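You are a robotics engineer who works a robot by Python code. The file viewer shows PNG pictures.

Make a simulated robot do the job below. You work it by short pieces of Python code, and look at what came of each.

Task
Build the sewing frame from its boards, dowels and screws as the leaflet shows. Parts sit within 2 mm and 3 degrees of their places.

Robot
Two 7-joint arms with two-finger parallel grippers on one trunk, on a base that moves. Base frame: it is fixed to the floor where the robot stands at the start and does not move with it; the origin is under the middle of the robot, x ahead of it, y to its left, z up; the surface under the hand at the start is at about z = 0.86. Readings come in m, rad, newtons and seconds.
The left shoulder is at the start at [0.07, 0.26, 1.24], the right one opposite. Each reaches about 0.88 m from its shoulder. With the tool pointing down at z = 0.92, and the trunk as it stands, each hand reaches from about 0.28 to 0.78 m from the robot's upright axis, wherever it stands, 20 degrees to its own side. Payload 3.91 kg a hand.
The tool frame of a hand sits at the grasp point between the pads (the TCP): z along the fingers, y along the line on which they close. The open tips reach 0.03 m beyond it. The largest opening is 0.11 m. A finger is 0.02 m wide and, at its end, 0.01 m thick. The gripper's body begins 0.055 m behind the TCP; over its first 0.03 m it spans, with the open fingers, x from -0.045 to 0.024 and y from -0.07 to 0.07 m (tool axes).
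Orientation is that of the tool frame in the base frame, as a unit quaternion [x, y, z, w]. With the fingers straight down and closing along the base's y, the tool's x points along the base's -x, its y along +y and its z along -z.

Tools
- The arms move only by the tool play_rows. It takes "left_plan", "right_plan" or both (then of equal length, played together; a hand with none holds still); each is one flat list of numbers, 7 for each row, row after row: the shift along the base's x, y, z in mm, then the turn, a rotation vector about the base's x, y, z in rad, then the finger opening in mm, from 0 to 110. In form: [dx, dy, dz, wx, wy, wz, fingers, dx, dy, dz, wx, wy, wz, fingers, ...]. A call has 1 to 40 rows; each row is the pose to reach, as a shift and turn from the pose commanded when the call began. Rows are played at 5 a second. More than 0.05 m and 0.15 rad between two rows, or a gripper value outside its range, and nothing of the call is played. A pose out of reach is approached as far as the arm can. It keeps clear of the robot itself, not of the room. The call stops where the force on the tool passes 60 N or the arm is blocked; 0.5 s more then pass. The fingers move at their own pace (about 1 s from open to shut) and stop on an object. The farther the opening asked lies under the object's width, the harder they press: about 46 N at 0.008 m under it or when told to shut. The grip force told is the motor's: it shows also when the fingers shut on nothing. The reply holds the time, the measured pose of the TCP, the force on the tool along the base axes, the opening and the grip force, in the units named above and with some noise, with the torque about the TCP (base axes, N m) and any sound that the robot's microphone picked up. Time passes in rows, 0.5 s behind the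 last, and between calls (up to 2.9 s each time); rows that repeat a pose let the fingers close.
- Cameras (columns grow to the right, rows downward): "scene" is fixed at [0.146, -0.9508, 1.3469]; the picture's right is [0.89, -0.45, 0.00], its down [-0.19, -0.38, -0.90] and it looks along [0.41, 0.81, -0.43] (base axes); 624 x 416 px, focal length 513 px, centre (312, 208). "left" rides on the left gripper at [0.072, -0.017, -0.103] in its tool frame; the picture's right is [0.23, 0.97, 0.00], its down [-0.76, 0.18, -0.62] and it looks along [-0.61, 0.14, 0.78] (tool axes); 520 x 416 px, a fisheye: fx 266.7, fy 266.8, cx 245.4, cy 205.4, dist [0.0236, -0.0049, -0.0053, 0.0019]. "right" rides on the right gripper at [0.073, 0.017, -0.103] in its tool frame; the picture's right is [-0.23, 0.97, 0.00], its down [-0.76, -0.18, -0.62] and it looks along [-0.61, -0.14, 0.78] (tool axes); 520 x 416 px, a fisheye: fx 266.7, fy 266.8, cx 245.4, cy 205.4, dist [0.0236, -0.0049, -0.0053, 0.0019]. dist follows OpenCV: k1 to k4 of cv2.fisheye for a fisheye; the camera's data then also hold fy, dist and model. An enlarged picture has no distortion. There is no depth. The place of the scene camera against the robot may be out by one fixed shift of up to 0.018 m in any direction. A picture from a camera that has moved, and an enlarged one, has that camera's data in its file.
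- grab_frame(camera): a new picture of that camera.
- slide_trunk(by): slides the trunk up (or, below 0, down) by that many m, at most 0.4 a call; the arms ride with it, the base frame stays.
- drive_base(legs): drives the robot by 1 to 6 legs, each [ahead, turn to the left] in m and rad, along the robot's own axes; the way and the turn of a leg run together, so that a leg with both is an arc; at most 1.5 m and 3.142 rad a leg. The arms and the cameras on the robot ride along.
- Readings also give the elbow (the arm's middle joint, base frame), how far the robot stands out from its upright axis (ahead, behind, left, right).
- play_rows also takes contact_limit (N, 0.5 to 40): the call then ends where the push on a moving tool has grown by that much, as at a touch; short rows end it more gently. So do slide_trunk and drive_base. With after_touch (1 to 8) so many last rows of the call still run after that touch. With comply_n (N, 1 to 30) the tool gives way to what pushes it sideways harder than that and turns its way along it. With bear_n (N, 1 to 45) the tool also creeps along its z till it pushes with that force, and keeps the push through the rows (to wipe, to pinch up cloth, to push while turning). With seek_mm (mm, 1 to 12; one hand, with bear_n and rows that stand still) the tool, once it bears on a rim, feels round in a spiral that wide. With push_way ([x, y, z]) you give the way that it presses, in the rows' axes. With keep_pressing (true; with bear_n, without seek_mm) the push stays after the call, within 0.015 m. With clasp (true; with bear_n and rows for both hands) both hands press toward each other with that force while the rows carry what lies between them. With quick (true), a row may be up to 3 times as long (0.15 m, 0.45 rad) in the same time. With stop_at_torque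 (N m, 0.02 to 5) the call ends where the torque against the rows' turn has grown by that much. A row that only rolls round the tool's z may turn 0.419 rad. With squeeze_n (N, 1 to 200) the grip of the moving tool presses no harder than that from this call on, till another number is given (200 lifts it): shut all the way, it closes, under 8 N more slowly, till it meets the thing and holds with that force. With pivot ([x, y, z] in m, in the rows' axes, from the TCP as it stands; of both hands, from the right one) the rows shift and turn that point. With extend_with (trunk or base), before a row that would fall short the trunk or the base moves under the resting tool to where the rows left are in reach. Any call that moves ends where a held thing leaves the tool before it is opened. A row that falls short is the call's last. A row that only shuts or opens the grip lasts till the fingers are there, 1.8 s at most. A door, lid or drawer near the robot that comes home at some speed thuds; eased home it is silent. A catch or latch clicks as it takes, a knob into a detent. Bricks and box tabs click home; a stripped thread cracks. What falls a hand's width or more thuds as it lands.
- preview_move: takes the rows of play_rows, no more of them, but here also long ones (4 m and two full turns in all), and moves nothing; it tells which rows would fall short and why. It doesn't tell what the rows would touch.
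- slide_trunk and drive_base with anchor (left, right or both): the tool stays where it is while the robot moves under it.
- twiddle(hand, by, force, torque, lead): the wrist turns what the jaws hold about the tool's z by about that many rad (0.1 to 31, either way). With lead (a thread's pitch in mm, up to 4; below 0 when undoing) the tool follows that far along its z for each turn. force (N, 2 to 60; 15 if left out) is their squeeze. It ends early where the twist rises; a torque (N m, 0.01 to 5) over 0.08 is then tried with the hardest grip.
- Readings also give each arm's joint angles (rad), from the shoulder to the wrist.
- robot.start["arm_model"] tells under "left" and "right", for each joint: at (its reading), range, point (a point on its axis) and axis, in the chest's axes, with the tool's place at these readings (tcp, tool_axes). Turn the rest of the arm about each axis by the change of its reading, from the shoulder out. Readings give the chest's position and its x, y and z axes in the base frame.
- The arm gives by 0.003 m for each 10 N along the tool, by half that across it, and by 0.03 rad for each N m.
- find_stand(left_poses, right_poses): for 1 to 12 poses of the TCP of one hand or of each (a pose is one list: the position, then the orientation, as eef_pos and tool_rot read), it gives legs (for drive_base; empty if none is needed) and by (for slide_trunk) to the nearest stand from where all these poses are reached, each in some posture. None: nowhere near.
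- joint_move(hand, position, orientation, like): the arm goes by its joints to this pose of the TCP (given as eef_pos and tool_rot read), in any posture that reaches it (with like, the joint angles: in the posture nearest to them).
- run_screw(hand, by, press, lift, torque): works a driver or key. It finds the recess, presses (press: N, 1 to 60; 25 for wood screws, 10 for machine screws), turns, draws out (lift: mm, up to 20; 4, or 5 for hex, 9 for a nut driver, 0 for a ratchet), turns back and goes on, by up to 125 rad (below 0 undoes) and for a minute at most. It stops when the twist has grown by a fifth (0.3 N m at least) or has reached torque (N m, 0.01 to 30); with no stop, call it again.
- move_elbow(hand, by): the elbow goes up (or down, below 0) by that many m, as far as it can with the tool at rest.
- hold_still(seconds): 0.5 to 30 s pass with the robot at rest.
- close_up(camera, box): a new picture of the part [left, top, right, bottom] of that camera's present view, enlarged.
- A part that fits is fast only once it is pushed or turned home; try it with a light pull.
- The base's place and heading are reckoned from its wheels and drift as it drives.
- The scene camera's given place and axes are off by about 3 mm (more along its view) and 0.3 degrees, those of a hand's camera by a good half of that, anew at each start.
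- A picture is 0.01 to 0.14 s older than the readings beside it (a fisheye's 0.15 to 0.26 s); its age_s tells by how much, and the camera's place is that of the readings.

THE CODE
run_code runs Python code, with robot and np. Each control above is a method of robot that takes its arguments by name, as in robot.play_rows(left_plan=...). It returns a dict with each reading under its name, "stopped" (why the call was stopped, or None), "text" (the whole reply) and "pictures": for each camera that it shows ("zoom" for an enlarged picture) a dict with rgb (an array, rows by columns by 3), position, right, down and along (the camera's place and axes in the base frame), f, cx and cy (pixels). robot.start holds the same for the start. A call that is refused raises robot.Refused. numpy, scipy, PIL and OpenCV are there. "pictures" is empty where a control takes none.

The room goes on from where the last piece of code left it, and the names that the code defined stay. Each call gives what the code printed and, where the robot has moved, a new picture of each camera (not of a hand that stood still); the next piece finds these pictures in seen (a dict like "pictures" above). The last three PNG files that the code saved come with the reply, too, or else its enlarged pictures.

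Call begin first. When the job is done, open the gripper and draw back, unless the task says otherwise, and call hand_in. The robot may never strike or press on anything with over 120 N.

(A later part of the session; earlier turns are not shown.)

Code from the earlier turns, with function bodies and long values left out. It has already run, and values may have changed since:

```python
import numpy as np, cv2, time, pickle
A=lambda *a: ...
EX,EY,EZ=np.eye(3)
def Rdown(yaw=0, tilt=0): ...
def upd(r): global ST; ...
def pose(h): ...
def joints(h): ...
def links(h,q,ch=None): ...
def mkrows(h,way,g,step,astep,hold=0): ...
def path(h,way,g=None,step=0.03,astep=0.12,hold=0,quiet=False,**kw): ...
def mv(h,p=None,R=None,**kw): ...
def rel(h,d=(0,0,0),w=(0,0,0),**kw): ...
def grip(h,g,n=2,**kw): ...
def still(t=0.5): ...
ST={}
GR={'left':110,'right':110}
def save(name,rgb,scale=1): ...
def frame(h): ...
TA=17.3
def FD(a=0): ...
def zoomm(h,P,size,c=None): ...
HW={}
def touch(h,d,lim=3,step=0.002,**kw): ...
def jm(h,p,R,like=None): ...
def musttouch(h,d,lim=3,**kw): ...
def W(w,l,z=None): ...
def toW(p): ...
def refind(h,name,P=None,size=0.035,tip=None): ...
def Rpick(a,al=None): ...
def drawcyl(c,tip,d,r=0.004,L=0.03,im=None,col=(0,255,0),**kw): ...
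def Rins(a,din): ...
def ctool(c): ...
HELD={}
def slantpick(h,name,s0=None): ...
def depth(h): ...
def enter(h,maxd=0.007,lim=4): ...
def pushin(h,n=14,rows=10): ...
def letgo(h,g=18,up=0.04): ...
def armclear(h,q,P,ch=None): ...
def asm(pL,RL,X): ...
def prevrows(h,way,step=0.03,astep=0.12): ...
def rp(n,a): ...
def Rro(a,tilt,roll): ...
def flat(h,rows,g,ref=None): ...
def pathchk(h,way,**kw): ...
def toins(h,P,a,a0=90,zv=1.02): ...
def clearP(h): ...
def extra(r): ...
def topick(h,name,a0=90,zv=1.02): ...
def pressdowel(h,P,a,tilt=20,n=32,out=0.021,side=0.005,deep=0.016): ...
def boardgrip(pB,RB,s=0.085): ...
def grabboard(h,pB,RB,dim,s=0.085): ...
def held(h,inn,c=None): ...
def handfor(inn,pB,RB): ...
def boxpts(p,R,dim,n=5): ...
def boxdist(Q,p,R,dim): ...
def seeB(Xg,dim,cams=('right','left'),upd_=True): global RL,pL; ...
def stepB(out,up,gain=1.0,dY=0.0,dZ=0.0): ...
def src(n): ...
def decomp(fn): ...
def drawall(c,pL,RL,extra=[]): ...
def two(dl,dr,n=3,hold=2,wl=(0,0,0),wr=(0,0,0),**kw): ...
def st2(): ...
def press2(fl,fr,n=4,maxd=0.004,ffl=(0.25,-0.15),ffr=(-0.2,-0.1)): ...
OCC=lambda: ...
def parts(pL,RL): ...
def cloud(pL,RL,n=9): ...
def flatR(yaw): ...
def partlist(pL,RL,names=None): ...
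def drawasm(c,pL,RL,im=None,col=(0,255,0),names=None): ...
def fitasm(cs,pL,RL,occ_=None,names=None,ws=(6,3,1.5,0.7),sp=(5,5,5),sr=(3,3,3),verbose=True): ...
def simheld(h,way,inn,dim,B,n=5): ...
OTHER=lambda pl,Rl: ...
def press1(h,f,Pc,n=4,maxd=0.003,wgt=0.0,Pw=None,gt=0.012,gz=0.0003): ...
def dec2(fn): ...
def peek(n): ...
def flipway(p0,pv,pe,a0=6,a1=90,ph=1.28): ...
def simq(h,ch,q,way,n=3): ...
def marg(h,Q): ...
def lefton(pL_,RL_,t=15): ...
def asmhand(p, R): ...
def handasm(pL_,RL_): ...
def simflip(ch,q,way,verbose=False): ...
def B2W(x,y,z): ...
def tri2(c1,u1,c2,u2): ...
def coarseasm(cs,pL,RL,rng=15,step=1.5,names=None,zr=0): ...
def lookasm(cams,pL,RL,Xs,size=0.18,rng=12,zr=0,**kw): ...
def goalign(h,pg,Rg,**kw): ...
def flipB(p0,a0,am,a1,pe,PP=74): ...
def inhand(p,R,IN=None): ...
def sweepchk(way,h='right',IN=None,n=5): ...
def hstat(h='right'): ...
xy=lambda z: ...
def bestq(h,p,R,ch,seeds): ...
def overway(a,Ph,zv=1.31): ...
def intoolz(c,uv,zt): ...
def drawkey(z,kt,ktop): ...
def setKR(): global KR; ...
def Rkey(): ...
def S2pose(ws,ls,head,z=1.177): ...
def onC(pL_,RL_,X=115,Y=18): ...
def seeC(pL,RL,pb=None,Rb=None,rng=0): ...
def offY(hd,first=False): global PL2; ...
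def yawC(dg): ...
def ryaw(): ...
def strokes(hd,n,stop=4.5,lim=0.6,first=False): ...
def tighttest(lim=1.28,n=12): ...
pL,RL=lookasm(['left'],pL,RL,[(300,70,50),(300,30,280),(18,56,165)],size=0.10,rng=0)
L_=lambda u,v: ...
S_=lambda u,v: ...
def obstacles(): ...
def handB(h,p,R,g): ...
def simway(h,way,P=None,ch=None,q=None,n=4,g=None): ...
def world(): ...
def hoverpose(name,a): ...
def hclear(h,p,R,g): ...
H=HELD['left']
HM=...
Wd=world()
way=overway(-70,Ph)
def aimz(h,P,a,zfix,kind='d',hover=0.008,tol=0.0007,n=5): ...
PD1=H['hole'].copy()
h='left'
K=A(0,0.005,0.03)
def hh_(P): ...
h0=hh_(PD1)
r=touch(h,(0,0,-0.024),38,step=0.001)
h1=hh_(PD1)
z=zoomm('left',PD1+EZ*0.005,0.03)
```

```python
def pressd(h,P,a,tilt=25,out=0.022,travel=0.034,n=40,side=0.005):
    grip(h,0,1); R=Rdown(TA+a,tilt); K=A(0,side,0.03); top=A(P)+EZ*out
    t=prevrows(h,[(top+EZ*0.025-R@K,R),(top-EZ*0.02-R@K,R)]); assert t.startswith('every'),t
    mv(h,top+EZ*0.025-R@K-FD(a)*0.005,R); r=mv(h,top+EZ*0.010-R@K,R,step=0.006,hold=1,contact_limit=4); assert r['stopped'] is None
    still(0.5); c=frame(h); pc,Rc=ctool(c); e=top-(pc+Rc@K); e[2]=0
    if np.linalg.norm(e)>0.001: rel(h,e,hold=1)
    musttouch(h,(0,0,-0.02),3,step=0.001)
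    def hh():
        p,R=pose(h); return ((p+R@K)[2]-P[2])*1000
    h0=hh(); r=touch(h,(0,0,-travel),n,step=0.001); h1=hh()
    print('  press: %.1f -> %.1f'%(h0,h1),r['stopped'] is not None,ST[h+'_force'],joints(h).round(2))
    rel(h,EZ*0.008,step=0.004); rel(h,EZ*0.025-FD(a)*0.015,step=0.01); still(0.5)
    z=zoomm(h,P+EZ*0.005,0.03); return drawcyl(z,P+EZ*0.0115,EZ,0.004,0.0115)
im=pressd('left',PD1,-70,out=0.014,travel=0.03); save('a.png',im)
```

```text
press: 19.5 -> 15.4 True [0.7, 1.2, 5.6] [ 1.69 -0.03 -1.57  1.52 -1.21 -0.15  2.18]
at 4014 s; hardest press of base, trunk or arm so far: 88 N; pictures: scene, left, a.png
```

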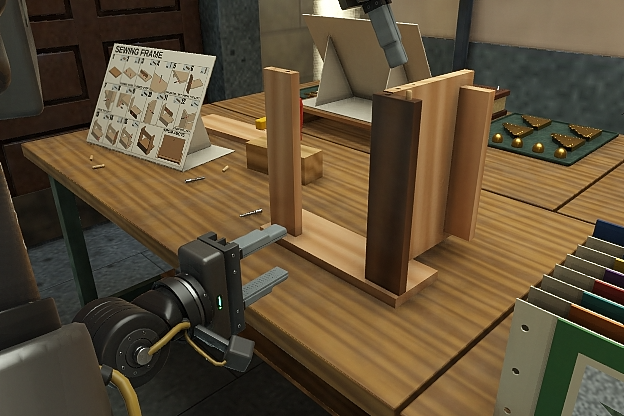

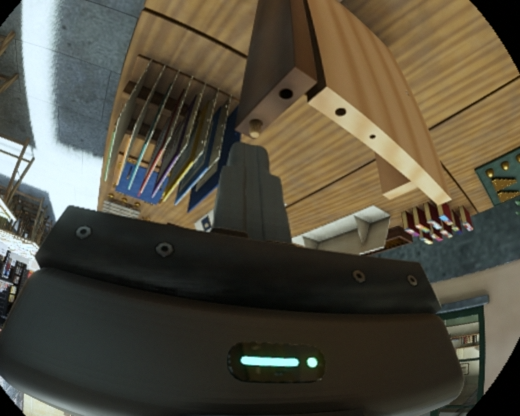

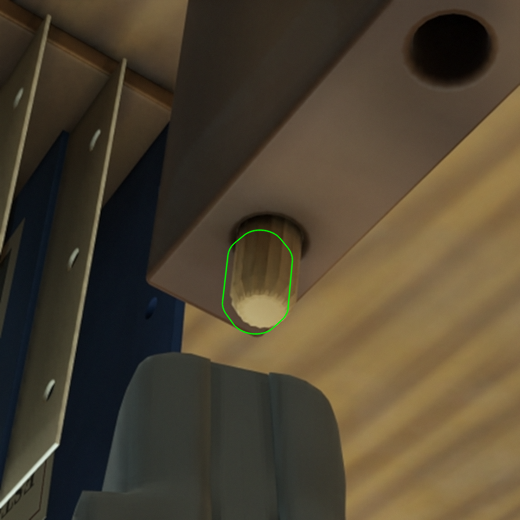

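```python
peek('hoverpose'); peek('refind'); peek('sethw')
print({k:(toW(v['p']).round(3),round(v['a'],1)) for k,v in HW.items()})
back_=[(A(pose('left')[0][0],pose('left')[0][1],1.31),Rins(-70,H['d']))]+way[:4][::-1]
hp=hoverpose('d6',33); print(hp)
simway('left',back_+[hp],Wd)
```

```text
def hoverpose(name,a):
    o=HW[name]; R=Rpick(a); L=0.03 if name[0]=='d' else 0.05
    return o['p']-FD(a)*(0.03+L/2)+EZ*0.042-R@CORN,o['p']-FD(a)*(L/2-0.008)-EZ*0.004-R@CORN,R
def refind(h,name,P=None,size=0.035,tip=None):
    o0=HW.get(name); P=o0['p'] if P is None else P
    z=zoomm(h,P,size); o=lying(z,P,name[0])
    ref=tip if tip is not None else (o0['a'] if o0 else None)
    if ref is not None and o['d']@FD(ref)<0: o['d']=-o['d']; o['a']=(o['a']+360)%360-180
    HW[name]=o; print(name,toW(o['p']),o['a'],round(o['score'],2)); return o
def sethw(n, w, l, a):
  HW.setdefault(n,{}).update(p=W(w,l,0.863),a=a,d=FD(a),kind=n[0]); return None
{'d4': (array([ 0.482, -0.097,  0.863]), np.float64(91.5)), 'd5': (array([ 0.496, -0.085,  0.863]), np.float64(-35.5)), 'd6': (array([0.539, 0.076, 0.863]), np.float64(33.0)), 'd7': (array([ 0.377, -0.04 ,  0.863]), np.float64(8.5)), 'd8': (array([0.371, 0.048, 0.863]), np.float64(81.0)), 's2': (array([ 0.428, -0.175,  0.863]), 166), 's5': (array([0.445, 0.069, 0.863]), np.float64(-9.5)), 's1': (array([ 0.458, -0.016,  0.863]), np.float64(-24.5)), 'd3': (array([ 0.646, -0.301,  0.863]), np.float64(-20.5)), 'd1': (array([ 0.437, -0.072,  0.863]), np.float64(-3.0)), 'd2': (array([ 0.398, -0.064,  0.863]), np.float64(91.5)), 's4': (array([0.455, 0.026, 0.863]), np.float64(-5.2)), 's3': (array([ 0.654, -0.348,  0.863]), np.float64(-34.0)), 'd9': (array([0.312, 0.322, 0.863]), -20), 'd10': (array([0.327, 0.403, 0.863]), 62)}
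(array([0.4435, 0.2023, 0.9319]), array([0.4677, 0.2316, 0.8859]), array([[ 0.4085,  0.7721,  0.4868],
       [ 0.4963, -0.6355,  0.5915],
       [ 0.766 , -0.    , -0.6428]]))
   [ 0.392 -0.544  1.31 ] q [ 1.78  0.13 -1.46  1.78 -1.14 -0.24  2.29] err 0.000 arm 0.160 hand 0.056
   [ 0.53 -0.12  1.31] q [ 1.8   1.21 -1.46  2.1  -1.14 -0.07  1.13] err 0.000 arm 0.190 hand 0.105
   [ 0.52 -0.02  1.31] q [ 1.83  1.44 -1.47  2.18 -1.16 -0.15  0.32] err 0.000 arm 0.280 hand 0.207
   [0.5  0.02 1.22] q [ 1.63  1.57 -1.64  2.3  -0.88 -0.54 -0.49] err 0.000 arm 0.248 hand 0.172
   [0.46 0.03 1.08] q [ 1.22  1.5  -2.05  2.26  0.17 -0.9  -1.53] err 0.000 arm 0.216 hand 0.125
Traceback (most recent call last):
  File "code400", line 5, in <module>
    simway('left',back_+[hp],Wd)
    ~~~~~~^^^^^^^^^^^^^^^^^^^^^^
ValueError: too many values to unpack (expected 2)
at 4014 s; hardest press of base, trunk or arm so far: 88 N; pictures: none, as the robot has not moved
```

```python
WAY0=way[:4]
print(prevrows('left',back_[:3]))
r=path('left',back_,g=20); print(r['stopped'],joints('left').round(2),toW(A(ST['left_elbow'])).round(3) if 'left_elbow' in ST else [k for k in ST if 'elb' in k])
```

```text
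every row is in reach
None [ 1.07  1.49 -1.9   2.25  0.2  -0.91 -1.54] [0.204 0.276 1.375]
at 4022 s; hardest press of base, trunk or arm so far: 88 N; pictures: scene, left
```

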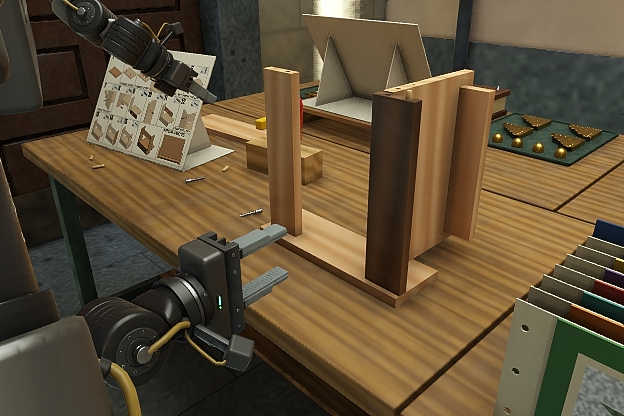

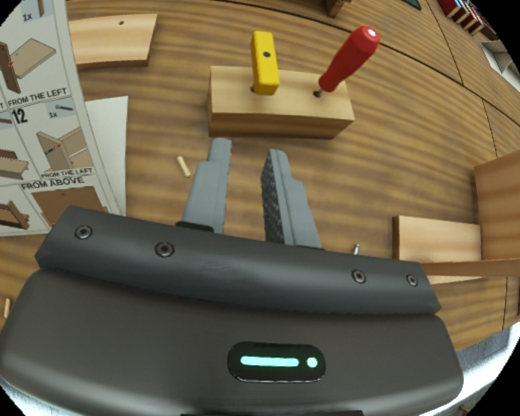

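```python
r=robot.move_elbow(hand='left',by=-0.25); ST.update(r); print(r['stopped'],joints('left').round(2),toW(A(ST['left_elbow'])).round(3))
o=refind('left','d6',tip=33)
ph,pp,R=hoverpose('d6',o['a'])
simway('left',[(ph+EZ*0.05,R),(ph,R),(pp,R)],Wd)
print(prevrows('left',[(ph+EZ*0.05,R),(ph,R),(pp,R)]))
```

```text
None [-0.39  0.96  0.21  2.25 -0.61 -0.92 -1.65] [0.093 0.244 1.205]
d6 [0.5403 0.076  0.863 ] 34.0 0.51
   [0.489 0.042 0.982] q [ 0.25  0.83 -1.02  1.84  1.44 -1.38 -2.65] err 0.000 arm 0.151 hand 0.065
   [0.489 0.042 0.932] q [ 0.08  0.74 -0.78  1.73  1.03 -1.23 -2.39] err 0.000 arm 0.138 hand 0.058
   [0.521 0.063 0.886] q [ 0.05  0.65 -0.56  1.51  0.64 -1.05 -2.19] err 0.000 arm 0.105 hand 0.047
every row is in reach
at 4025 s; hardest press of base, trunk or arm so far: 88 N; pictures: scene, 4398_zoom.png
```

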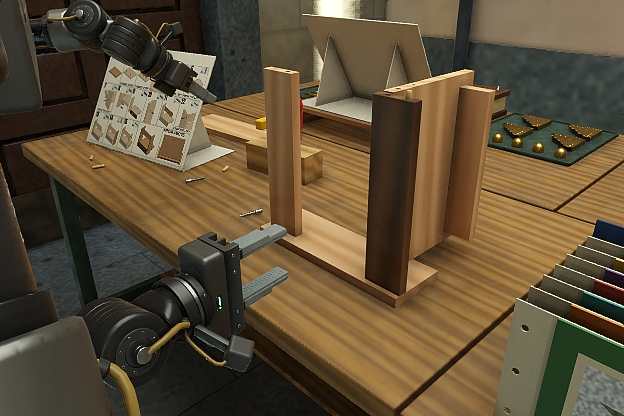

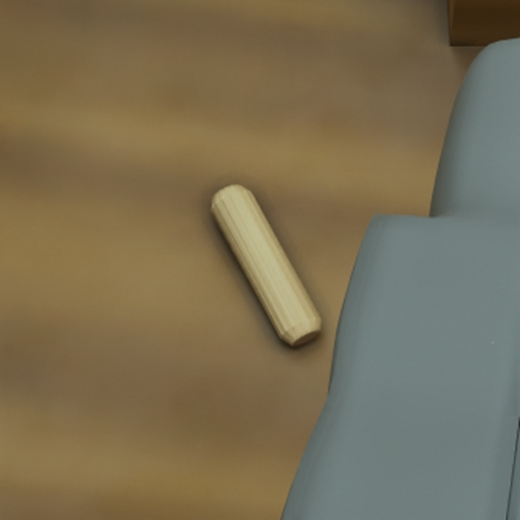

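```python
r=path('left',[(ph+EZ*0.05,R),(ph,R)]); print(r['stopped'],joints('left').round(2)); still(0.6)
o=refind('left','d6',tip=33)
assert o['score']>0.3 and abs(o['a']-34)<6
im=slantpick('left','d6'); save('a.png',im); print(HELD['left'])
```

```text
None [ 0.12  0.78 -0.87  1.75  1.06 -1.26 -2.35]
d6 [0.541  0.0772 0.863 ] 33.5 0.49
  off along 1.9 side 0.2
  off along 0.6 side -0.2
  corner z 0.8594 s 5.6
  gap 0.0063
{'name': 'd6', 'd': array([0.6441, 0.    , 0.7649]), 'tip': array([0.0086, 0.    , 0.0463]), 'L': 0.03, 's': np.float64(0.005577654615545007)}
at 4038 s; hardest press of base, trunk or arm so far: 88 N; pictures: scene, left, a.png
```

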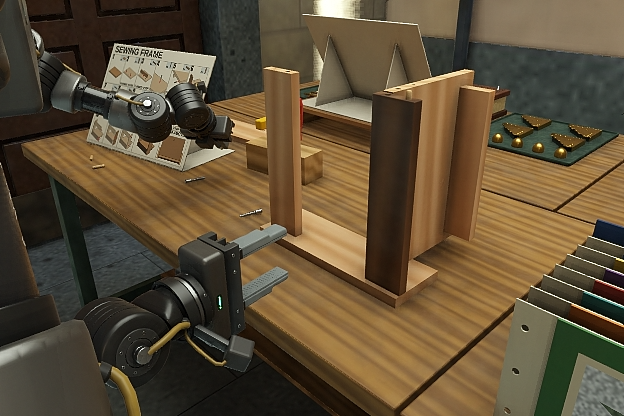

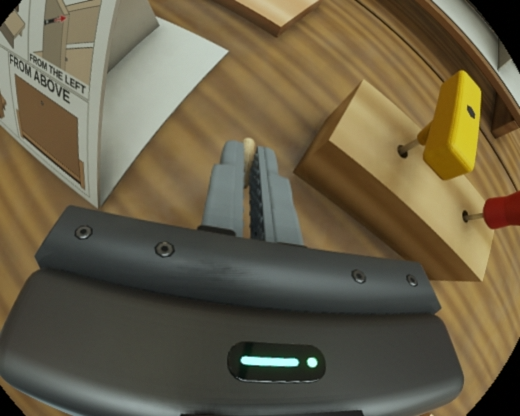

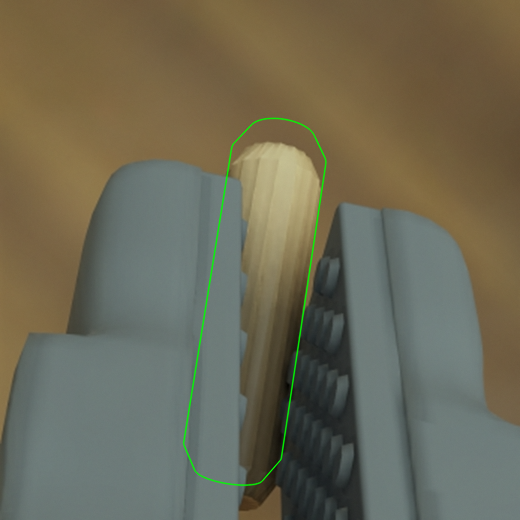

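```python
H=HELD['left']; H['tip']=H['tip']-H['d']*0.0015
Ph=asm(pL,RL,HM['D2']); way=overway(-70,Ph)
simway('left',way,Wd)
t=prevrows('left',way[:4]); print(t); assert t.startswith('every')
r=path('left',way[:4]); print(r['stopped'],joints('left').round(2)); assert r['stopped'] is None
t=prevrows('left',way[4:]); print(t); assert t.startswith('every')
r=path('left',way[4:]); print(r['stopped'],joints('left').round(2)); assert r['stopped'] is None
R=Rins(-70,H['d']); mv('left',Ph+EZ*0.018-R@H['tip'],R,step=0.012)
im=aimz('left',Ph,-70,1.1748); save('a.png',im)
```

```text
[0.46 0.03 1.08] q [-0.43  1.13  0.09  2.26 -0.43 -0.91 -1.6 ] err 0.000 arm 0.143 hand 0.060
   [0.5  0.02 1.22] q [-0.26  1.58  0.24  2.3  -0.86 -0.55 -0.49] err 0.000 arm 0.222 hand 0.140
   [ 0.52 -0.02  1.31] q [-0.25  1.85  0.34  2.19 -0.79 -0.13  0.36] err 0.000 arm 0.261 hand 0.188
   [ 0.53 -0.12  1.31] q [-0.57  2.12  0.53  2.12 -0.56 -0.01  1.21] err 0.000 arm 0.267 hand 0.190
   [ 0.399 -0.513  1.31 ] q [-1.12  2.54  1.33  2.2  -0.61 -0.23  2.22] err 0.117 arm 0.186 hand 0.104
   [ 0.399 -0.513  1.265] q [-1.12  2.54  1.21  2.19 -0.51 -0.21  2.16] err 0.127 arm 0.173 hand 0.059
every row is in reach
None [-0.59  2.09  0.59  2.12 -0.62 -0.01  1.2 ]
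left hand would fall short: row 9, 10, 11, 12, 13, 14, 15, 16 (row 9: joint 1, 2 at its end (1 is at the shoulder); short by 0.009 m and 0.017 rad; another posture of the arm reaches the last pose; with extend_with the robot looks for a place from which the rows are in reach)
Traceback (most recent call last):
  File "code404", line 6, in <module>
    t=prevrows('left',way[4:]); print(t); assert t.startswith('every')
                                                 ~~~~~~~~~~~~^^^^^^^^^
AssertionError
at 4044 s; hardest press of base, trunk or arm so far: 88 N; pictures: scene, left
```

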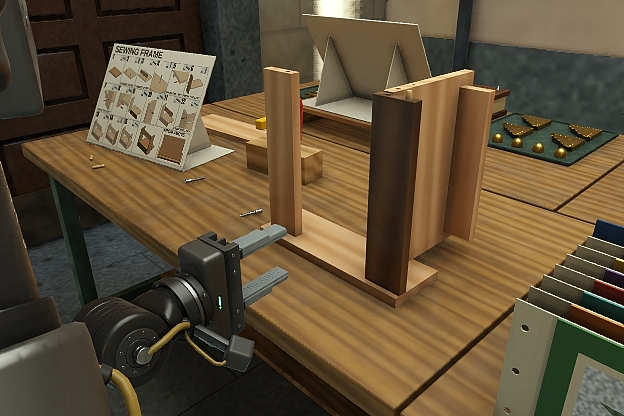

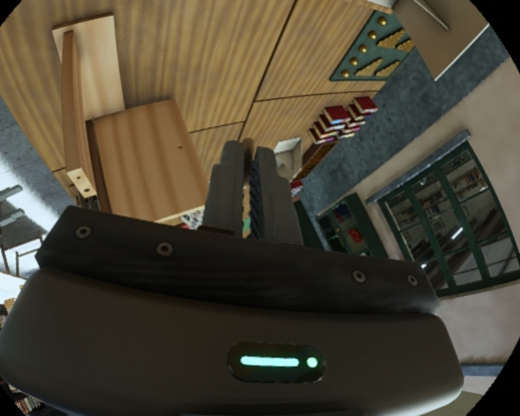

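```python
peek('armclear'); 
import inspect
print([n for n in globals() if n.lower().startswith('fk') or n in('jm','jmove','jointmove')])
```

```text
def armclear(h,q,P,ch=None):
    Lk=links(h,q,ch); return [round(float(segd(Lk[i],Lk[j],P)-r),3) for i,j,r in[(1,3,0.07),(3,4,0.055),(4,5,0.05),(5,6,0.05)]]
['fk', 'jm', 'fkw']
at 4044 s; hardest press of base, trunk or arm so far: 88 N; pictures: none, as the robot has not moved
```

```python
peek('jm'); peek('fkw'); peek('links')
QOV=A(1.39,1.15,-0.92,2.09,-1.36,-0.13,1.09)
q0=joints('left')
for s in np.linspace(0,1,6):
    q=q0+(QOV-q0)*s; Lk=links('left',q); print(round(s,1),'elbow',toW(Lk[3]).round(3),'tool',toW(Lk[-1]).round(3),armclear('left',q,Wd))
```

```text
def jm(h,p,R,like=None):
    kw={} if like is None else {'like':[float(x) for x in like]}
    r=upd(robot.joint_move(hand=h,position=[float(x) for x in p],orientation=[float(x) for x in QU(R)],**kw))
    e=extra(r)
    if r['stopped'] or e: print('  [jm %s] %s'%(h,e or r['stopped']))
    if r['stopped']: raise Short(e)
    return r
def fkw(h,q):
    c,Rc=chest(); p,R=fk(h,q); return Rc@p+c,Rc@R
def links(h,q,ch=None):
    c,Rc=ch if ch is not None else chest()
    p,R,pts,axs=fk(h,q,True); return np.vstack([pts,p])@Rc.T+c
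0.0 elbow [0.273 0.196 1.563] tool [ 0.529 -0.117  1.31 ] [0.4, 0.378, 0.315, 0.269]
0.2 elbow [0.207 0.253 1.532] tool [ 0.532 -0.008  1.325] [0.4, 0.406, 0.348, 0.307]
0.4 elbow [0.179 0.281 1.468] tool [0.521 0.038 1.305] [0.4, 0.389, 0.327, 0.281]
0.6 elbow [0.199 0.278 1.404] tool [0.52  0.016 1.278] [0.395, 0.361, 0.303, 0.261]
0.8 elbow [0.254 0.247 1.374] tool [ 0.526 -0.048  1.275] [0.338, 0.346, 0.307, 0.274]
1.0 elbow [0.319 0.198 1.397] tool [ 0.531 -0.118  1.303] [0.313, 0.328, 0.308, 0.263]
at 4044 s; hardest press of base, trunk or arm so far: 88 N; pictures: none, as the robot has not moved
```

```python
r=jm('left',*way[3],like=QOV); print(joints('left').round(2))
t=prevrows('left',way[4:]); print(t); assert t.startswith('every')
r=path('left',way[4:]); print(r['stopped'],joints('left').round(2)); assert r['stopped'] is None
R=Rins(-70,H['d']); mv('left',Ph+EZ*0.018-R@H['tip'],R,step=0.012)
im=aimz('left',Ph,-70,1.1748); save('a.png',im)
```

```text
Traceback (most recent call last):
  File "code407", line 1, in <module>
    r=jm('left',*way[3],like=QOV); print(joints('left').round(2))
Refused: it found no way there; nothing moved
at 4044 s; hardest press of base, trunk or arm so far: 88 N; pictures: scene
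```

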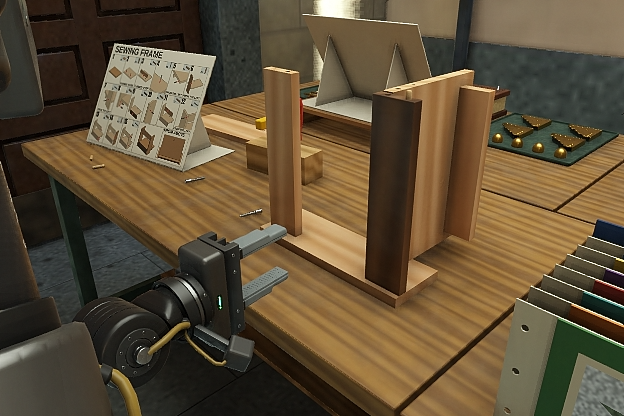

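```python
r=upd(robot.move_elbow(hand='left',by=-0.17)); print(r['stopped'],joints('left').round(2),toW(A(ST['left_elbow'])).round(3))
t=prevrows('left',way[4:]); print(t)
```

```text
None [-1.13  1.94  1.39  2.1  -1.03 -0.05  1.14] [0.293 0.212 1.477]
left hand would fall short: row 9, 10, 11, 12, 13, 14, 15, 16 (row 9: joint 1, 2 at its end (1 is at the shoulder); short by 0.008 m and 0.017 rad; another posture of the arm reaches the last pose; with extend_with the robot looks for a place from which the rows are in reach)
at 4045 s; hardest press of base, trunk or arm so far: 88 N; pictures: scene
```

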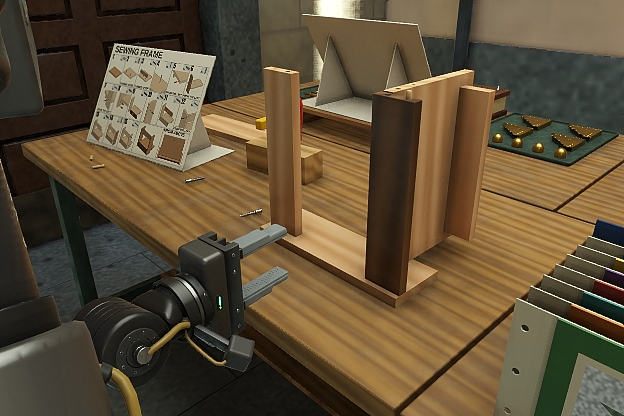

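```python
r=upd(robot.move_elbow(hand='left',by=0.1)); print(r['stopped'],joints('left').round(2),toW(A(ST['left_elbow'])).round(3))
simway('left',way[:3][::-1],Wd)
t=prevrows('left',way[:3][::-1]); print(t); assert t.startswith('every')
r=path('left',way[:3][::-1]); print(r['stopped'],joints('left').round(2),toW(A(ST['left_elbow'])).round(3))
```

```text
None [-0.56  2.12  0.52  2.12 -0.57 -0.01  1.21] [0.272 0.188 1.573]
   [ 0.52 -0.02  1.31] q [-0.24  1.86  0.33  2.19 -0.78 -0.13  0.36] err 0.000 arm 0.281 hand 0.208
   [0.5  0.02 1.22] q [-0.21  1.59  0.18  2.3  -0.86 -0.55 -0.49] err 0.000 arm 0.248 hand 0.172
   [0.46 0.03 1.08] q [-0.42  1.08  0.12  2.26 -0.49 -0.91 -1.61] err 0.000 arm 0.216 hand 0.125
every row is in reach
None [-0.42  1.05  0.15  2.25 -0.53 -0.9  -1.62] [0.1   0.256 1.231]
at 4051 s; hardest press of base, trunk or arm so far: 88 N; pictures: scene, left
```

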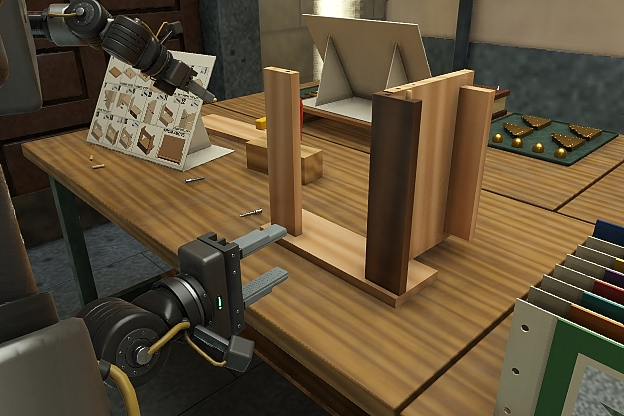

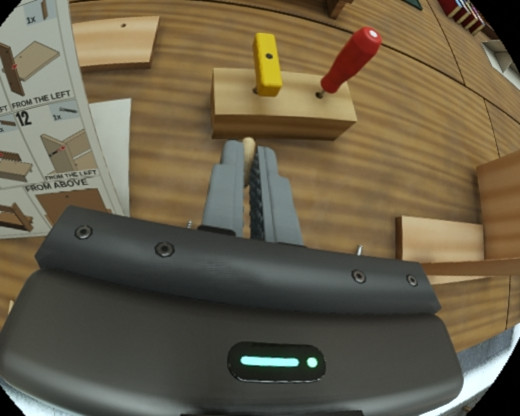

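```python
r=upd(robot.move_elbow(hand='left',by=0.13)); print(r['stopped'],joints('left').round(2),toW(A(ST['left_elbow'])).round(3))
simway('left',way[1:],Wd)
rows=mkrows('left',way[1:],GR['left'],0.06,0.3); print(len(rows))
print(robot.preview_move(left_plan=flat('left',rows[:40],GR['left']))['text'])
```

```text
None [ 0.07  1.49 -0.8   2.26  0.04 -0.9  -1.52] [0.186 0.281 1.359]
   [0.5  0.02 1.22] q [ 0.44  1.57 -0.45  2.3  -0.88 -0.54 -0.48] err 0.000 arm 0.221 hand 0.138
   [ 0.52 -0.02  1.31] q [ 1.01  1.33 -0.45  2.17 -1.44 -0.18  0.31] err 0.000 arm 0.260 hand 0.188
   [ 0.53 -0.12  1.31] q [ 1.35  1.12 -0.82  2.08 -1.43 -0.12  1.1 ] err 0.000 arm 0.267 hand 0.190
   [ 0.399 -0.513  1.31 ] q [ 1.63  0.17 -1.22  1.84 -1.37 -0.31  2.25] err 0.000 arm 0.190 hand 0.104
   [ 0.399 -0.513  1.265] q [ 1.54  0.19 -1.26  1.86 -1.32 -0.4   2.2 ] err 0.000 arm 0.162 hand 0.059
17
every row is in reach
at 4053 s; hardest press of base, trunk or arm so far: 88 N; pictures: scene
```

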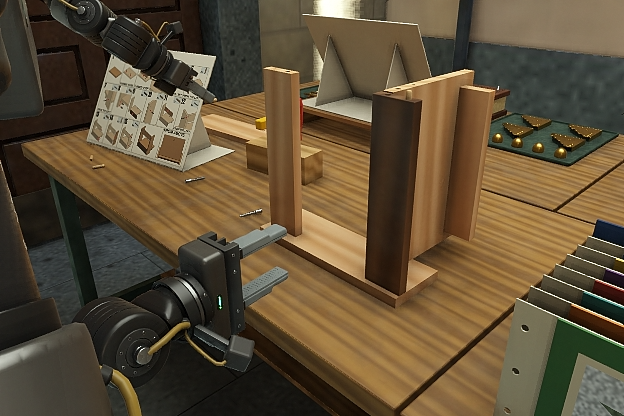

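```python
r=path('left',way[1:4]); print(r['stopped'],joints('left').round(2)); assert r['stopped'] is None
t=prevrows('left',way[4:]); print(t); assert t.startswith('every')
r=path('left',way[4:]); print(r['stopped'],joints('left').round(2)); assert r['stopped'] is None
R=Rins(-70,H['d']); mv('left',Ph+EZ*0.018-R@H['tip'],R,step=0.012)
im=aimz('left',Ph,-70,1.1748); save('a.png',im)
```

```text
None [ 1.47  1.16 -1.01  2.1  -1.34 -0.11  1.12]
every row is in reach
None [ 1.67  0.22 -1.47  1.88 -1.13 -0.35  2.26]
  hole-tip [  1.8  -2.4 -20.9] dia 9.18 sc 1.00 [ 0.4073 -0.5357  1.1748]
  hole-tip [ -0.2   2.2 -10.8] dia 9.00 sc 1.00 [ 0.4061 -0.5342  1.1748]
  hole-tip [  0.9  -2.2 -10. ] dia 9.24 sc 1.00 [ 0.4078 -0.5363  1.1748]
  hole-tip [-0.9  0.9 -7.5] dia 9.20 sc 0.99 [ 0.4063 -0.5345  1.1748]
  hole-tip [-0.8  1.2 -6.8] dia 9.11 sc 0.99 [ 0.4058 -0.5344  1.1748]
at 4067 s; hardest press of base, trunk or arm so far: 88 N; pictures: scene, left, a.png
```

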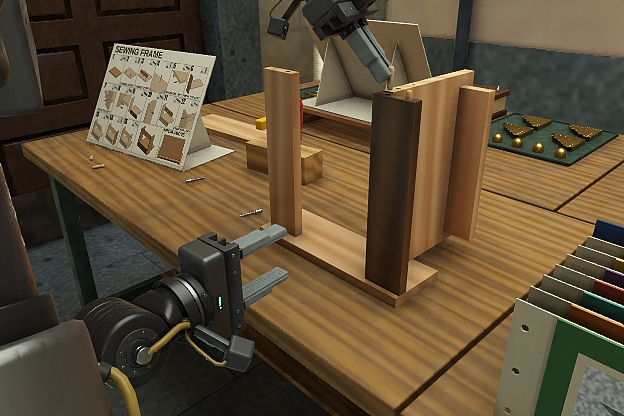

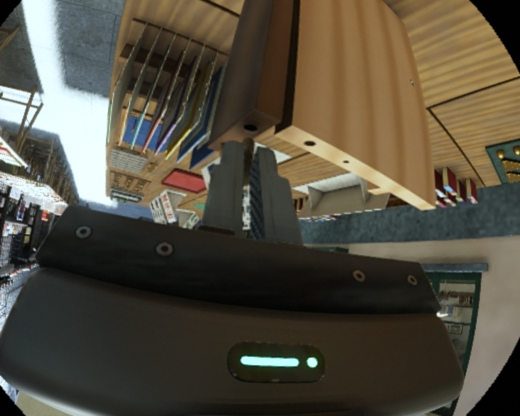

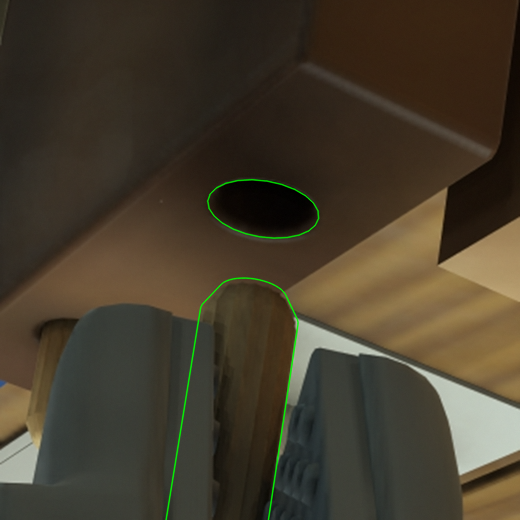

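```python
d=enter('left',0.007,3)
z=zoomm('left',H['hole'],0.025); save('a.png',z['rgb'])
```

```text
touch True depth 0.5 [-0.38, 0.41, 0.42]
at 4070 s; hardest press of base, trunk or arm so far: 88 N; pictures: scene, left, a.png
```

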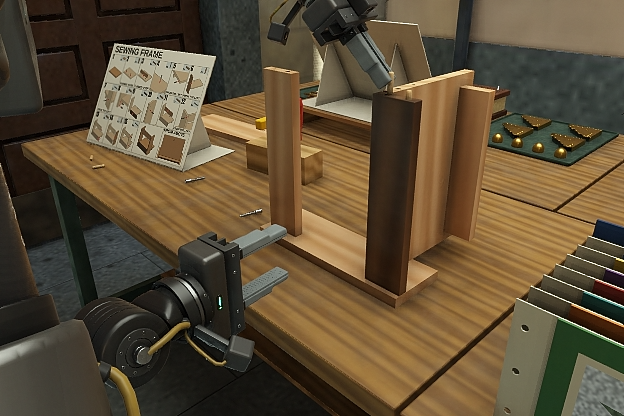

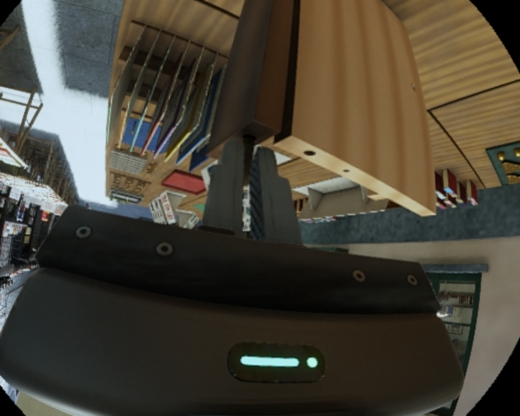

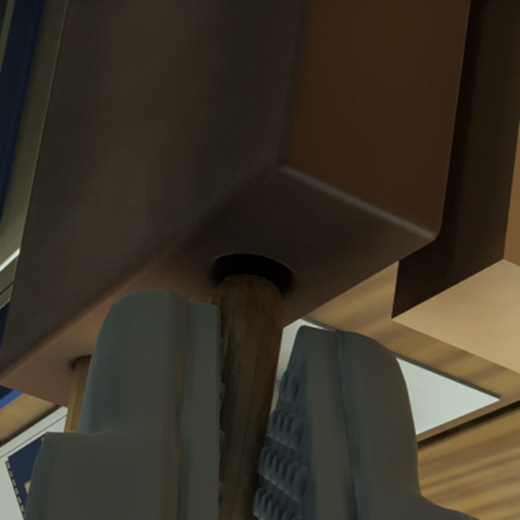

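```python
rel('left',EZ*0.002-FD(-70)*0.0014,step=0.002,hold=1)
d=enter('left',0.007,3)
z=zoomm('left',H['hole'],0.025); save('a.png',z['rgb'])
```

```text
touch True depth 2.6 [-0.85, 0.7, -0.79]
at 4073 s; hardest press of base, trunk or arm so far: 88 N; pictures: scene, a.png
```

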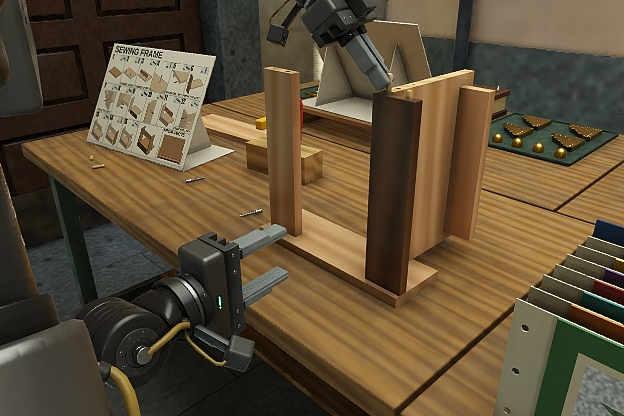

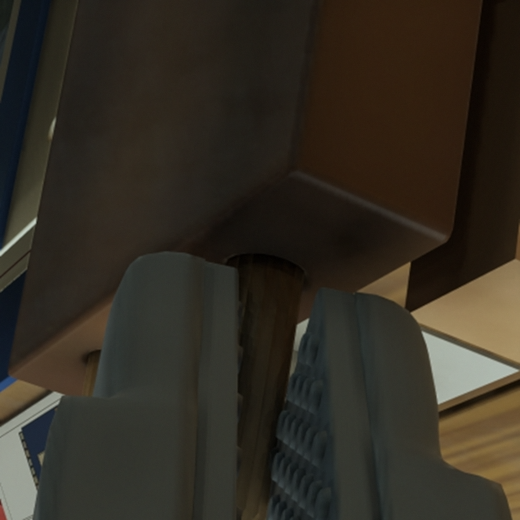

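```python
pushin('left'); assert depth('left')>6
letgo('left'); still(0.5)
PD2=W(0.4062,-0.5345,1.1748)
z=zoomm('left',PD2+EZ*0.01,0.03); save('a.png',drawcyl(z,PD2+EZ*0.022,EZ,0.004,0.022))
```

```text
pushed depth 7.4 [-0.6, 1.34, 10.85]
  eased depth 8.6 [-0.6, 1.0, 2.7]
at 4080 s; hardest press of base, trunk or arm so far: 88 N; pictures: scene, left, a.png
```

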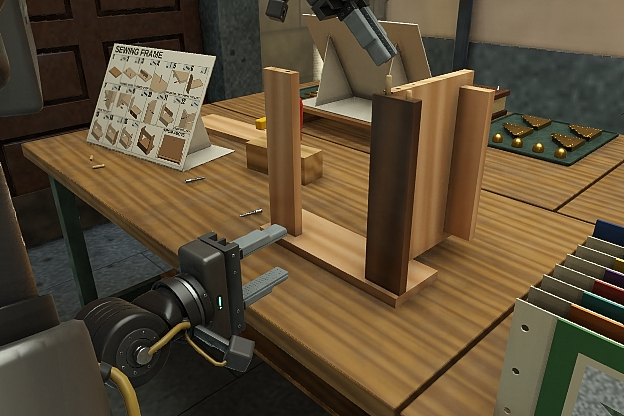

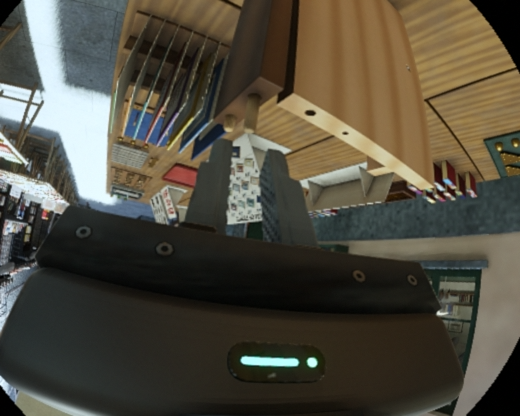

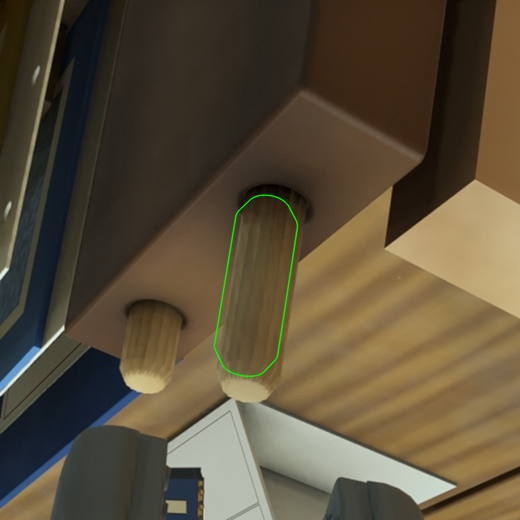

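```python
im=pressd('left',PD2,-70,out=0.024,travel=0.038); save('a.png',im)
```

```text
press: 29.3 -> 14.3 True [-2.3, 0.8, 4.4] [ 1.69  0.07 -1.57  1.66 -1.21 -0.17  2.23]
at 4095 s; hardest press of base, trunk or arm so far: 88 N; pictures: scene, left, a.png
```

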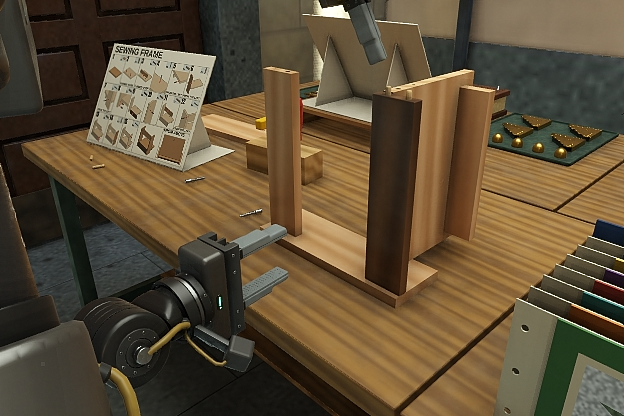

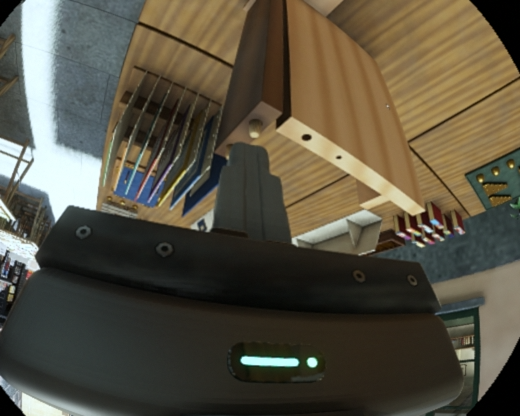

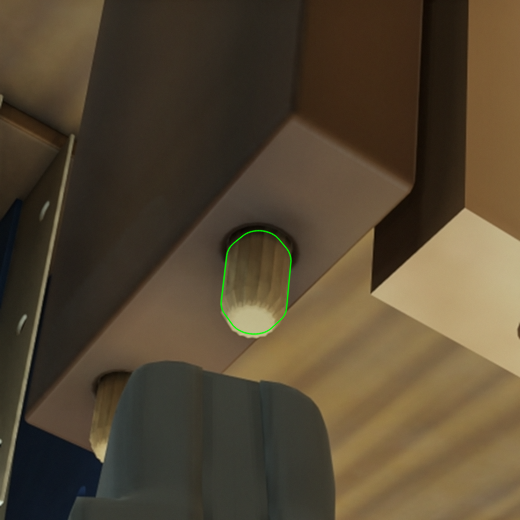

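```python
def goback(a=-70):
    p=pose('left')[0]
    b=[(A(p[0],p[1],max(p[2],1.31)),Rins(a,HELD['left']['d']))]+WAY0[::-1]
    r=path('left',b,g=20); print(r['stopped'],joints('left').round(2),toW(A(ST['left_elbow'])).round(3)); assert r['stopped'] is None
goback()
r=upd(robot.move_elbow(hand='left',by=-0.15)); print(r['stopped'],joints('left').round(2),toW(A(ST['left_elbow'])).round(3))
ph,pp,R=hoverpose('d9',-20)
w9=[(W(0.33,0.15,1.08),Rpick(-5)),(W(0.27,0.33,1.05),Rpick(-10)),(ph,R),(pp,R)]
simway('left',w9,Wd); print(prevrows('left',w9))
```

```text
None [ 1.13  1.5  -1.97  2.24  0.21 -0.89 -1.55] [0.203 0.276 1.379]
None [-0.42  1.02  0.16  2.24 -0.52 -0.9  -1.66] [0.095 0.254 1.226]
   [0.33 0.15 1.08] q [-1.12  0.71  0.8   2.3  -0.45 -0.47 -1.93] err 0.000 arm 0.228 hand 0.123
   [0.27 0.33 1.05] q [-1.12  0.63  1.09  1.69 -0.74  0.19 -2.29] err 0.000 arm 0.296 hand 0.181
   [0.254 0.343 0.932] q [-0.94  0.74  0.74  1.2  -0.69  0.5  -2.66] err 0.000 arm 0.248 hand 0.139
   [0.29  0.33  0.886] q [-0.75  0.78  0.57  1.04 -0.66  0.5  -2.71] err 0.000 arm 0.198 hand 0.095
every row is in reach
at 4106 s; hardest press of base, trunk or arm so far: 88 N; pictures: scene, left
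```

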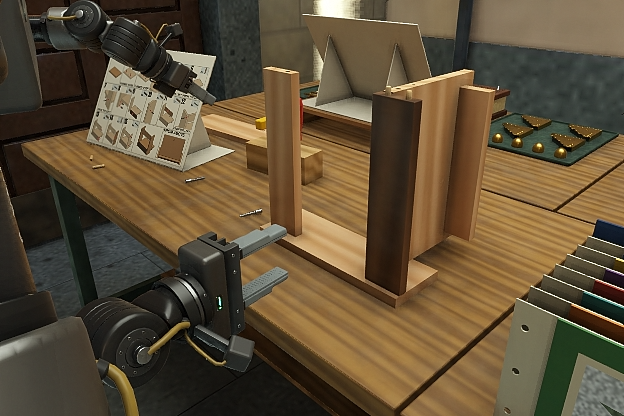

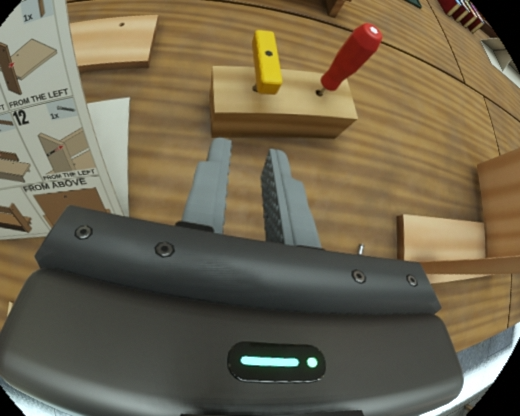

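```python
r=upd(robot.move_elbow(hand='left',by=0.08)); print(joints('left').round(2))
t=prevrows('left',w9); assert t.startswith('every'),t
r=path('left',w9[:3]); print(r['stopped'],joints('left').round(2)); still(0.6)
o=refind('left','d9',tip=-20)
z=zoomm('left',o['p'],0.035); save('a.png',drawcyl(z,o['p']+o['d']*0.015,o['d'],0.004,0.03))
```

```text
[-0.43  1.29 -0.11  2.24 -0.18 -0.89 -1.6 ]
None [-0.87  0.7   0.87  1.17 -0.88  0.44 -2.79]
d9 [0.3147 0.3207 0.863 ] -11.5 0.55
at 4112 s; hardest press of base, trunk or arm so far: 88 N; pictures: scene, left, a.png
```

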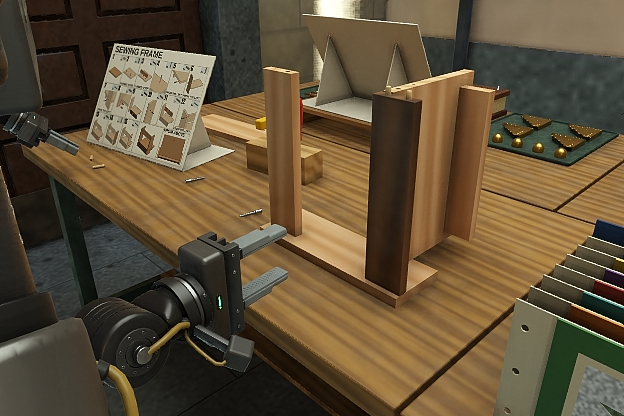

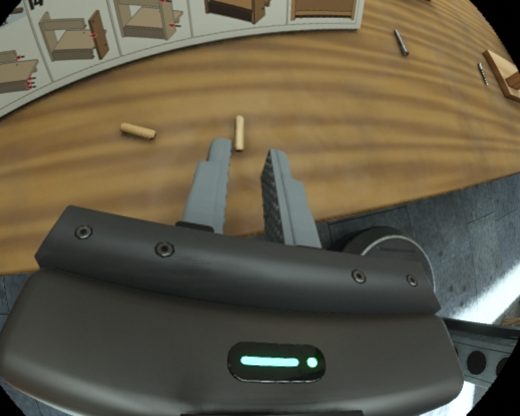

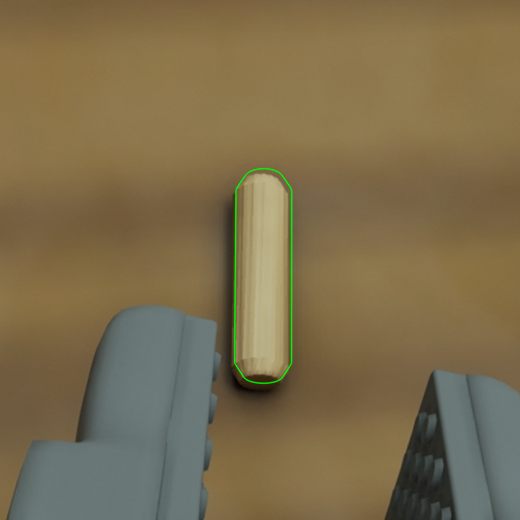

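```python
ph,pp,R=hoverpose('d9',o['a']); t=prevrows('left',[(ph,R),(pp,R)]); assert t.startswith('every'),t
o10=refind('left','d10',tip=62)
im=slantpick('left','d9'); save('a.png',im); print(HELD['left'])
```

```text
d10 [0.3295 0.4022 0.863 ] 63.5 0.57
  off along 2.5 side 1.5
  off along -0.4 side 0.1
  corner z 0.8606 s 5.0
  gap 0.0063
{'name': 'd9', 'd': array([0.6478, 0.    , 0.7618]), 'tip': array([0.009 , 0.    , 0.0466]), 'L': 0.03, 's': np.float64(0.005032952840798391)}
at 4121 s; hardest press of base, trunk or arm so far: 88 N; pictures: scene, left, a.png
```

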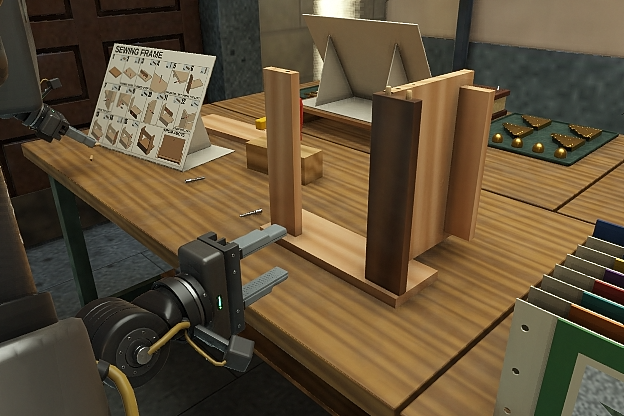

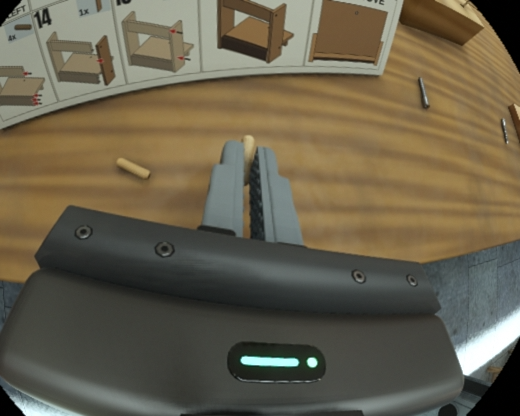

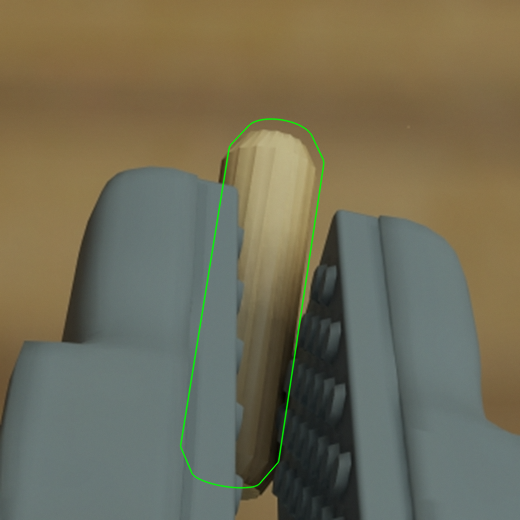

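```python
H=HELD['left']; H['tip']=H['tip']-H['d']*0.0006
r=path('left',[(W(0.27,0.33,1.02),Rpick(0,70))]); print(r['stopped'],joints('left').round(2)); still(0.6)
c=frame('left')
for i,l in enumerate((0.49,0.36,0.23)):
    w=0.463+(l-0.144)*(0.378-0.463)/(0.557-0.144)+0.03
    z=zoomm('left',W(w,l+0.005,0.915),0.085,c); save('l%d.png'%i,z['rgb'],1.6)
```

```text
None [-0.82  0.37  1.11  1.58 -0.66  0.29 -2.53]
at 4123 s; hardest press of base, trunk or arm so far: 88 N; pictures: scene, left, l0.png, l1.png, l2.png
```

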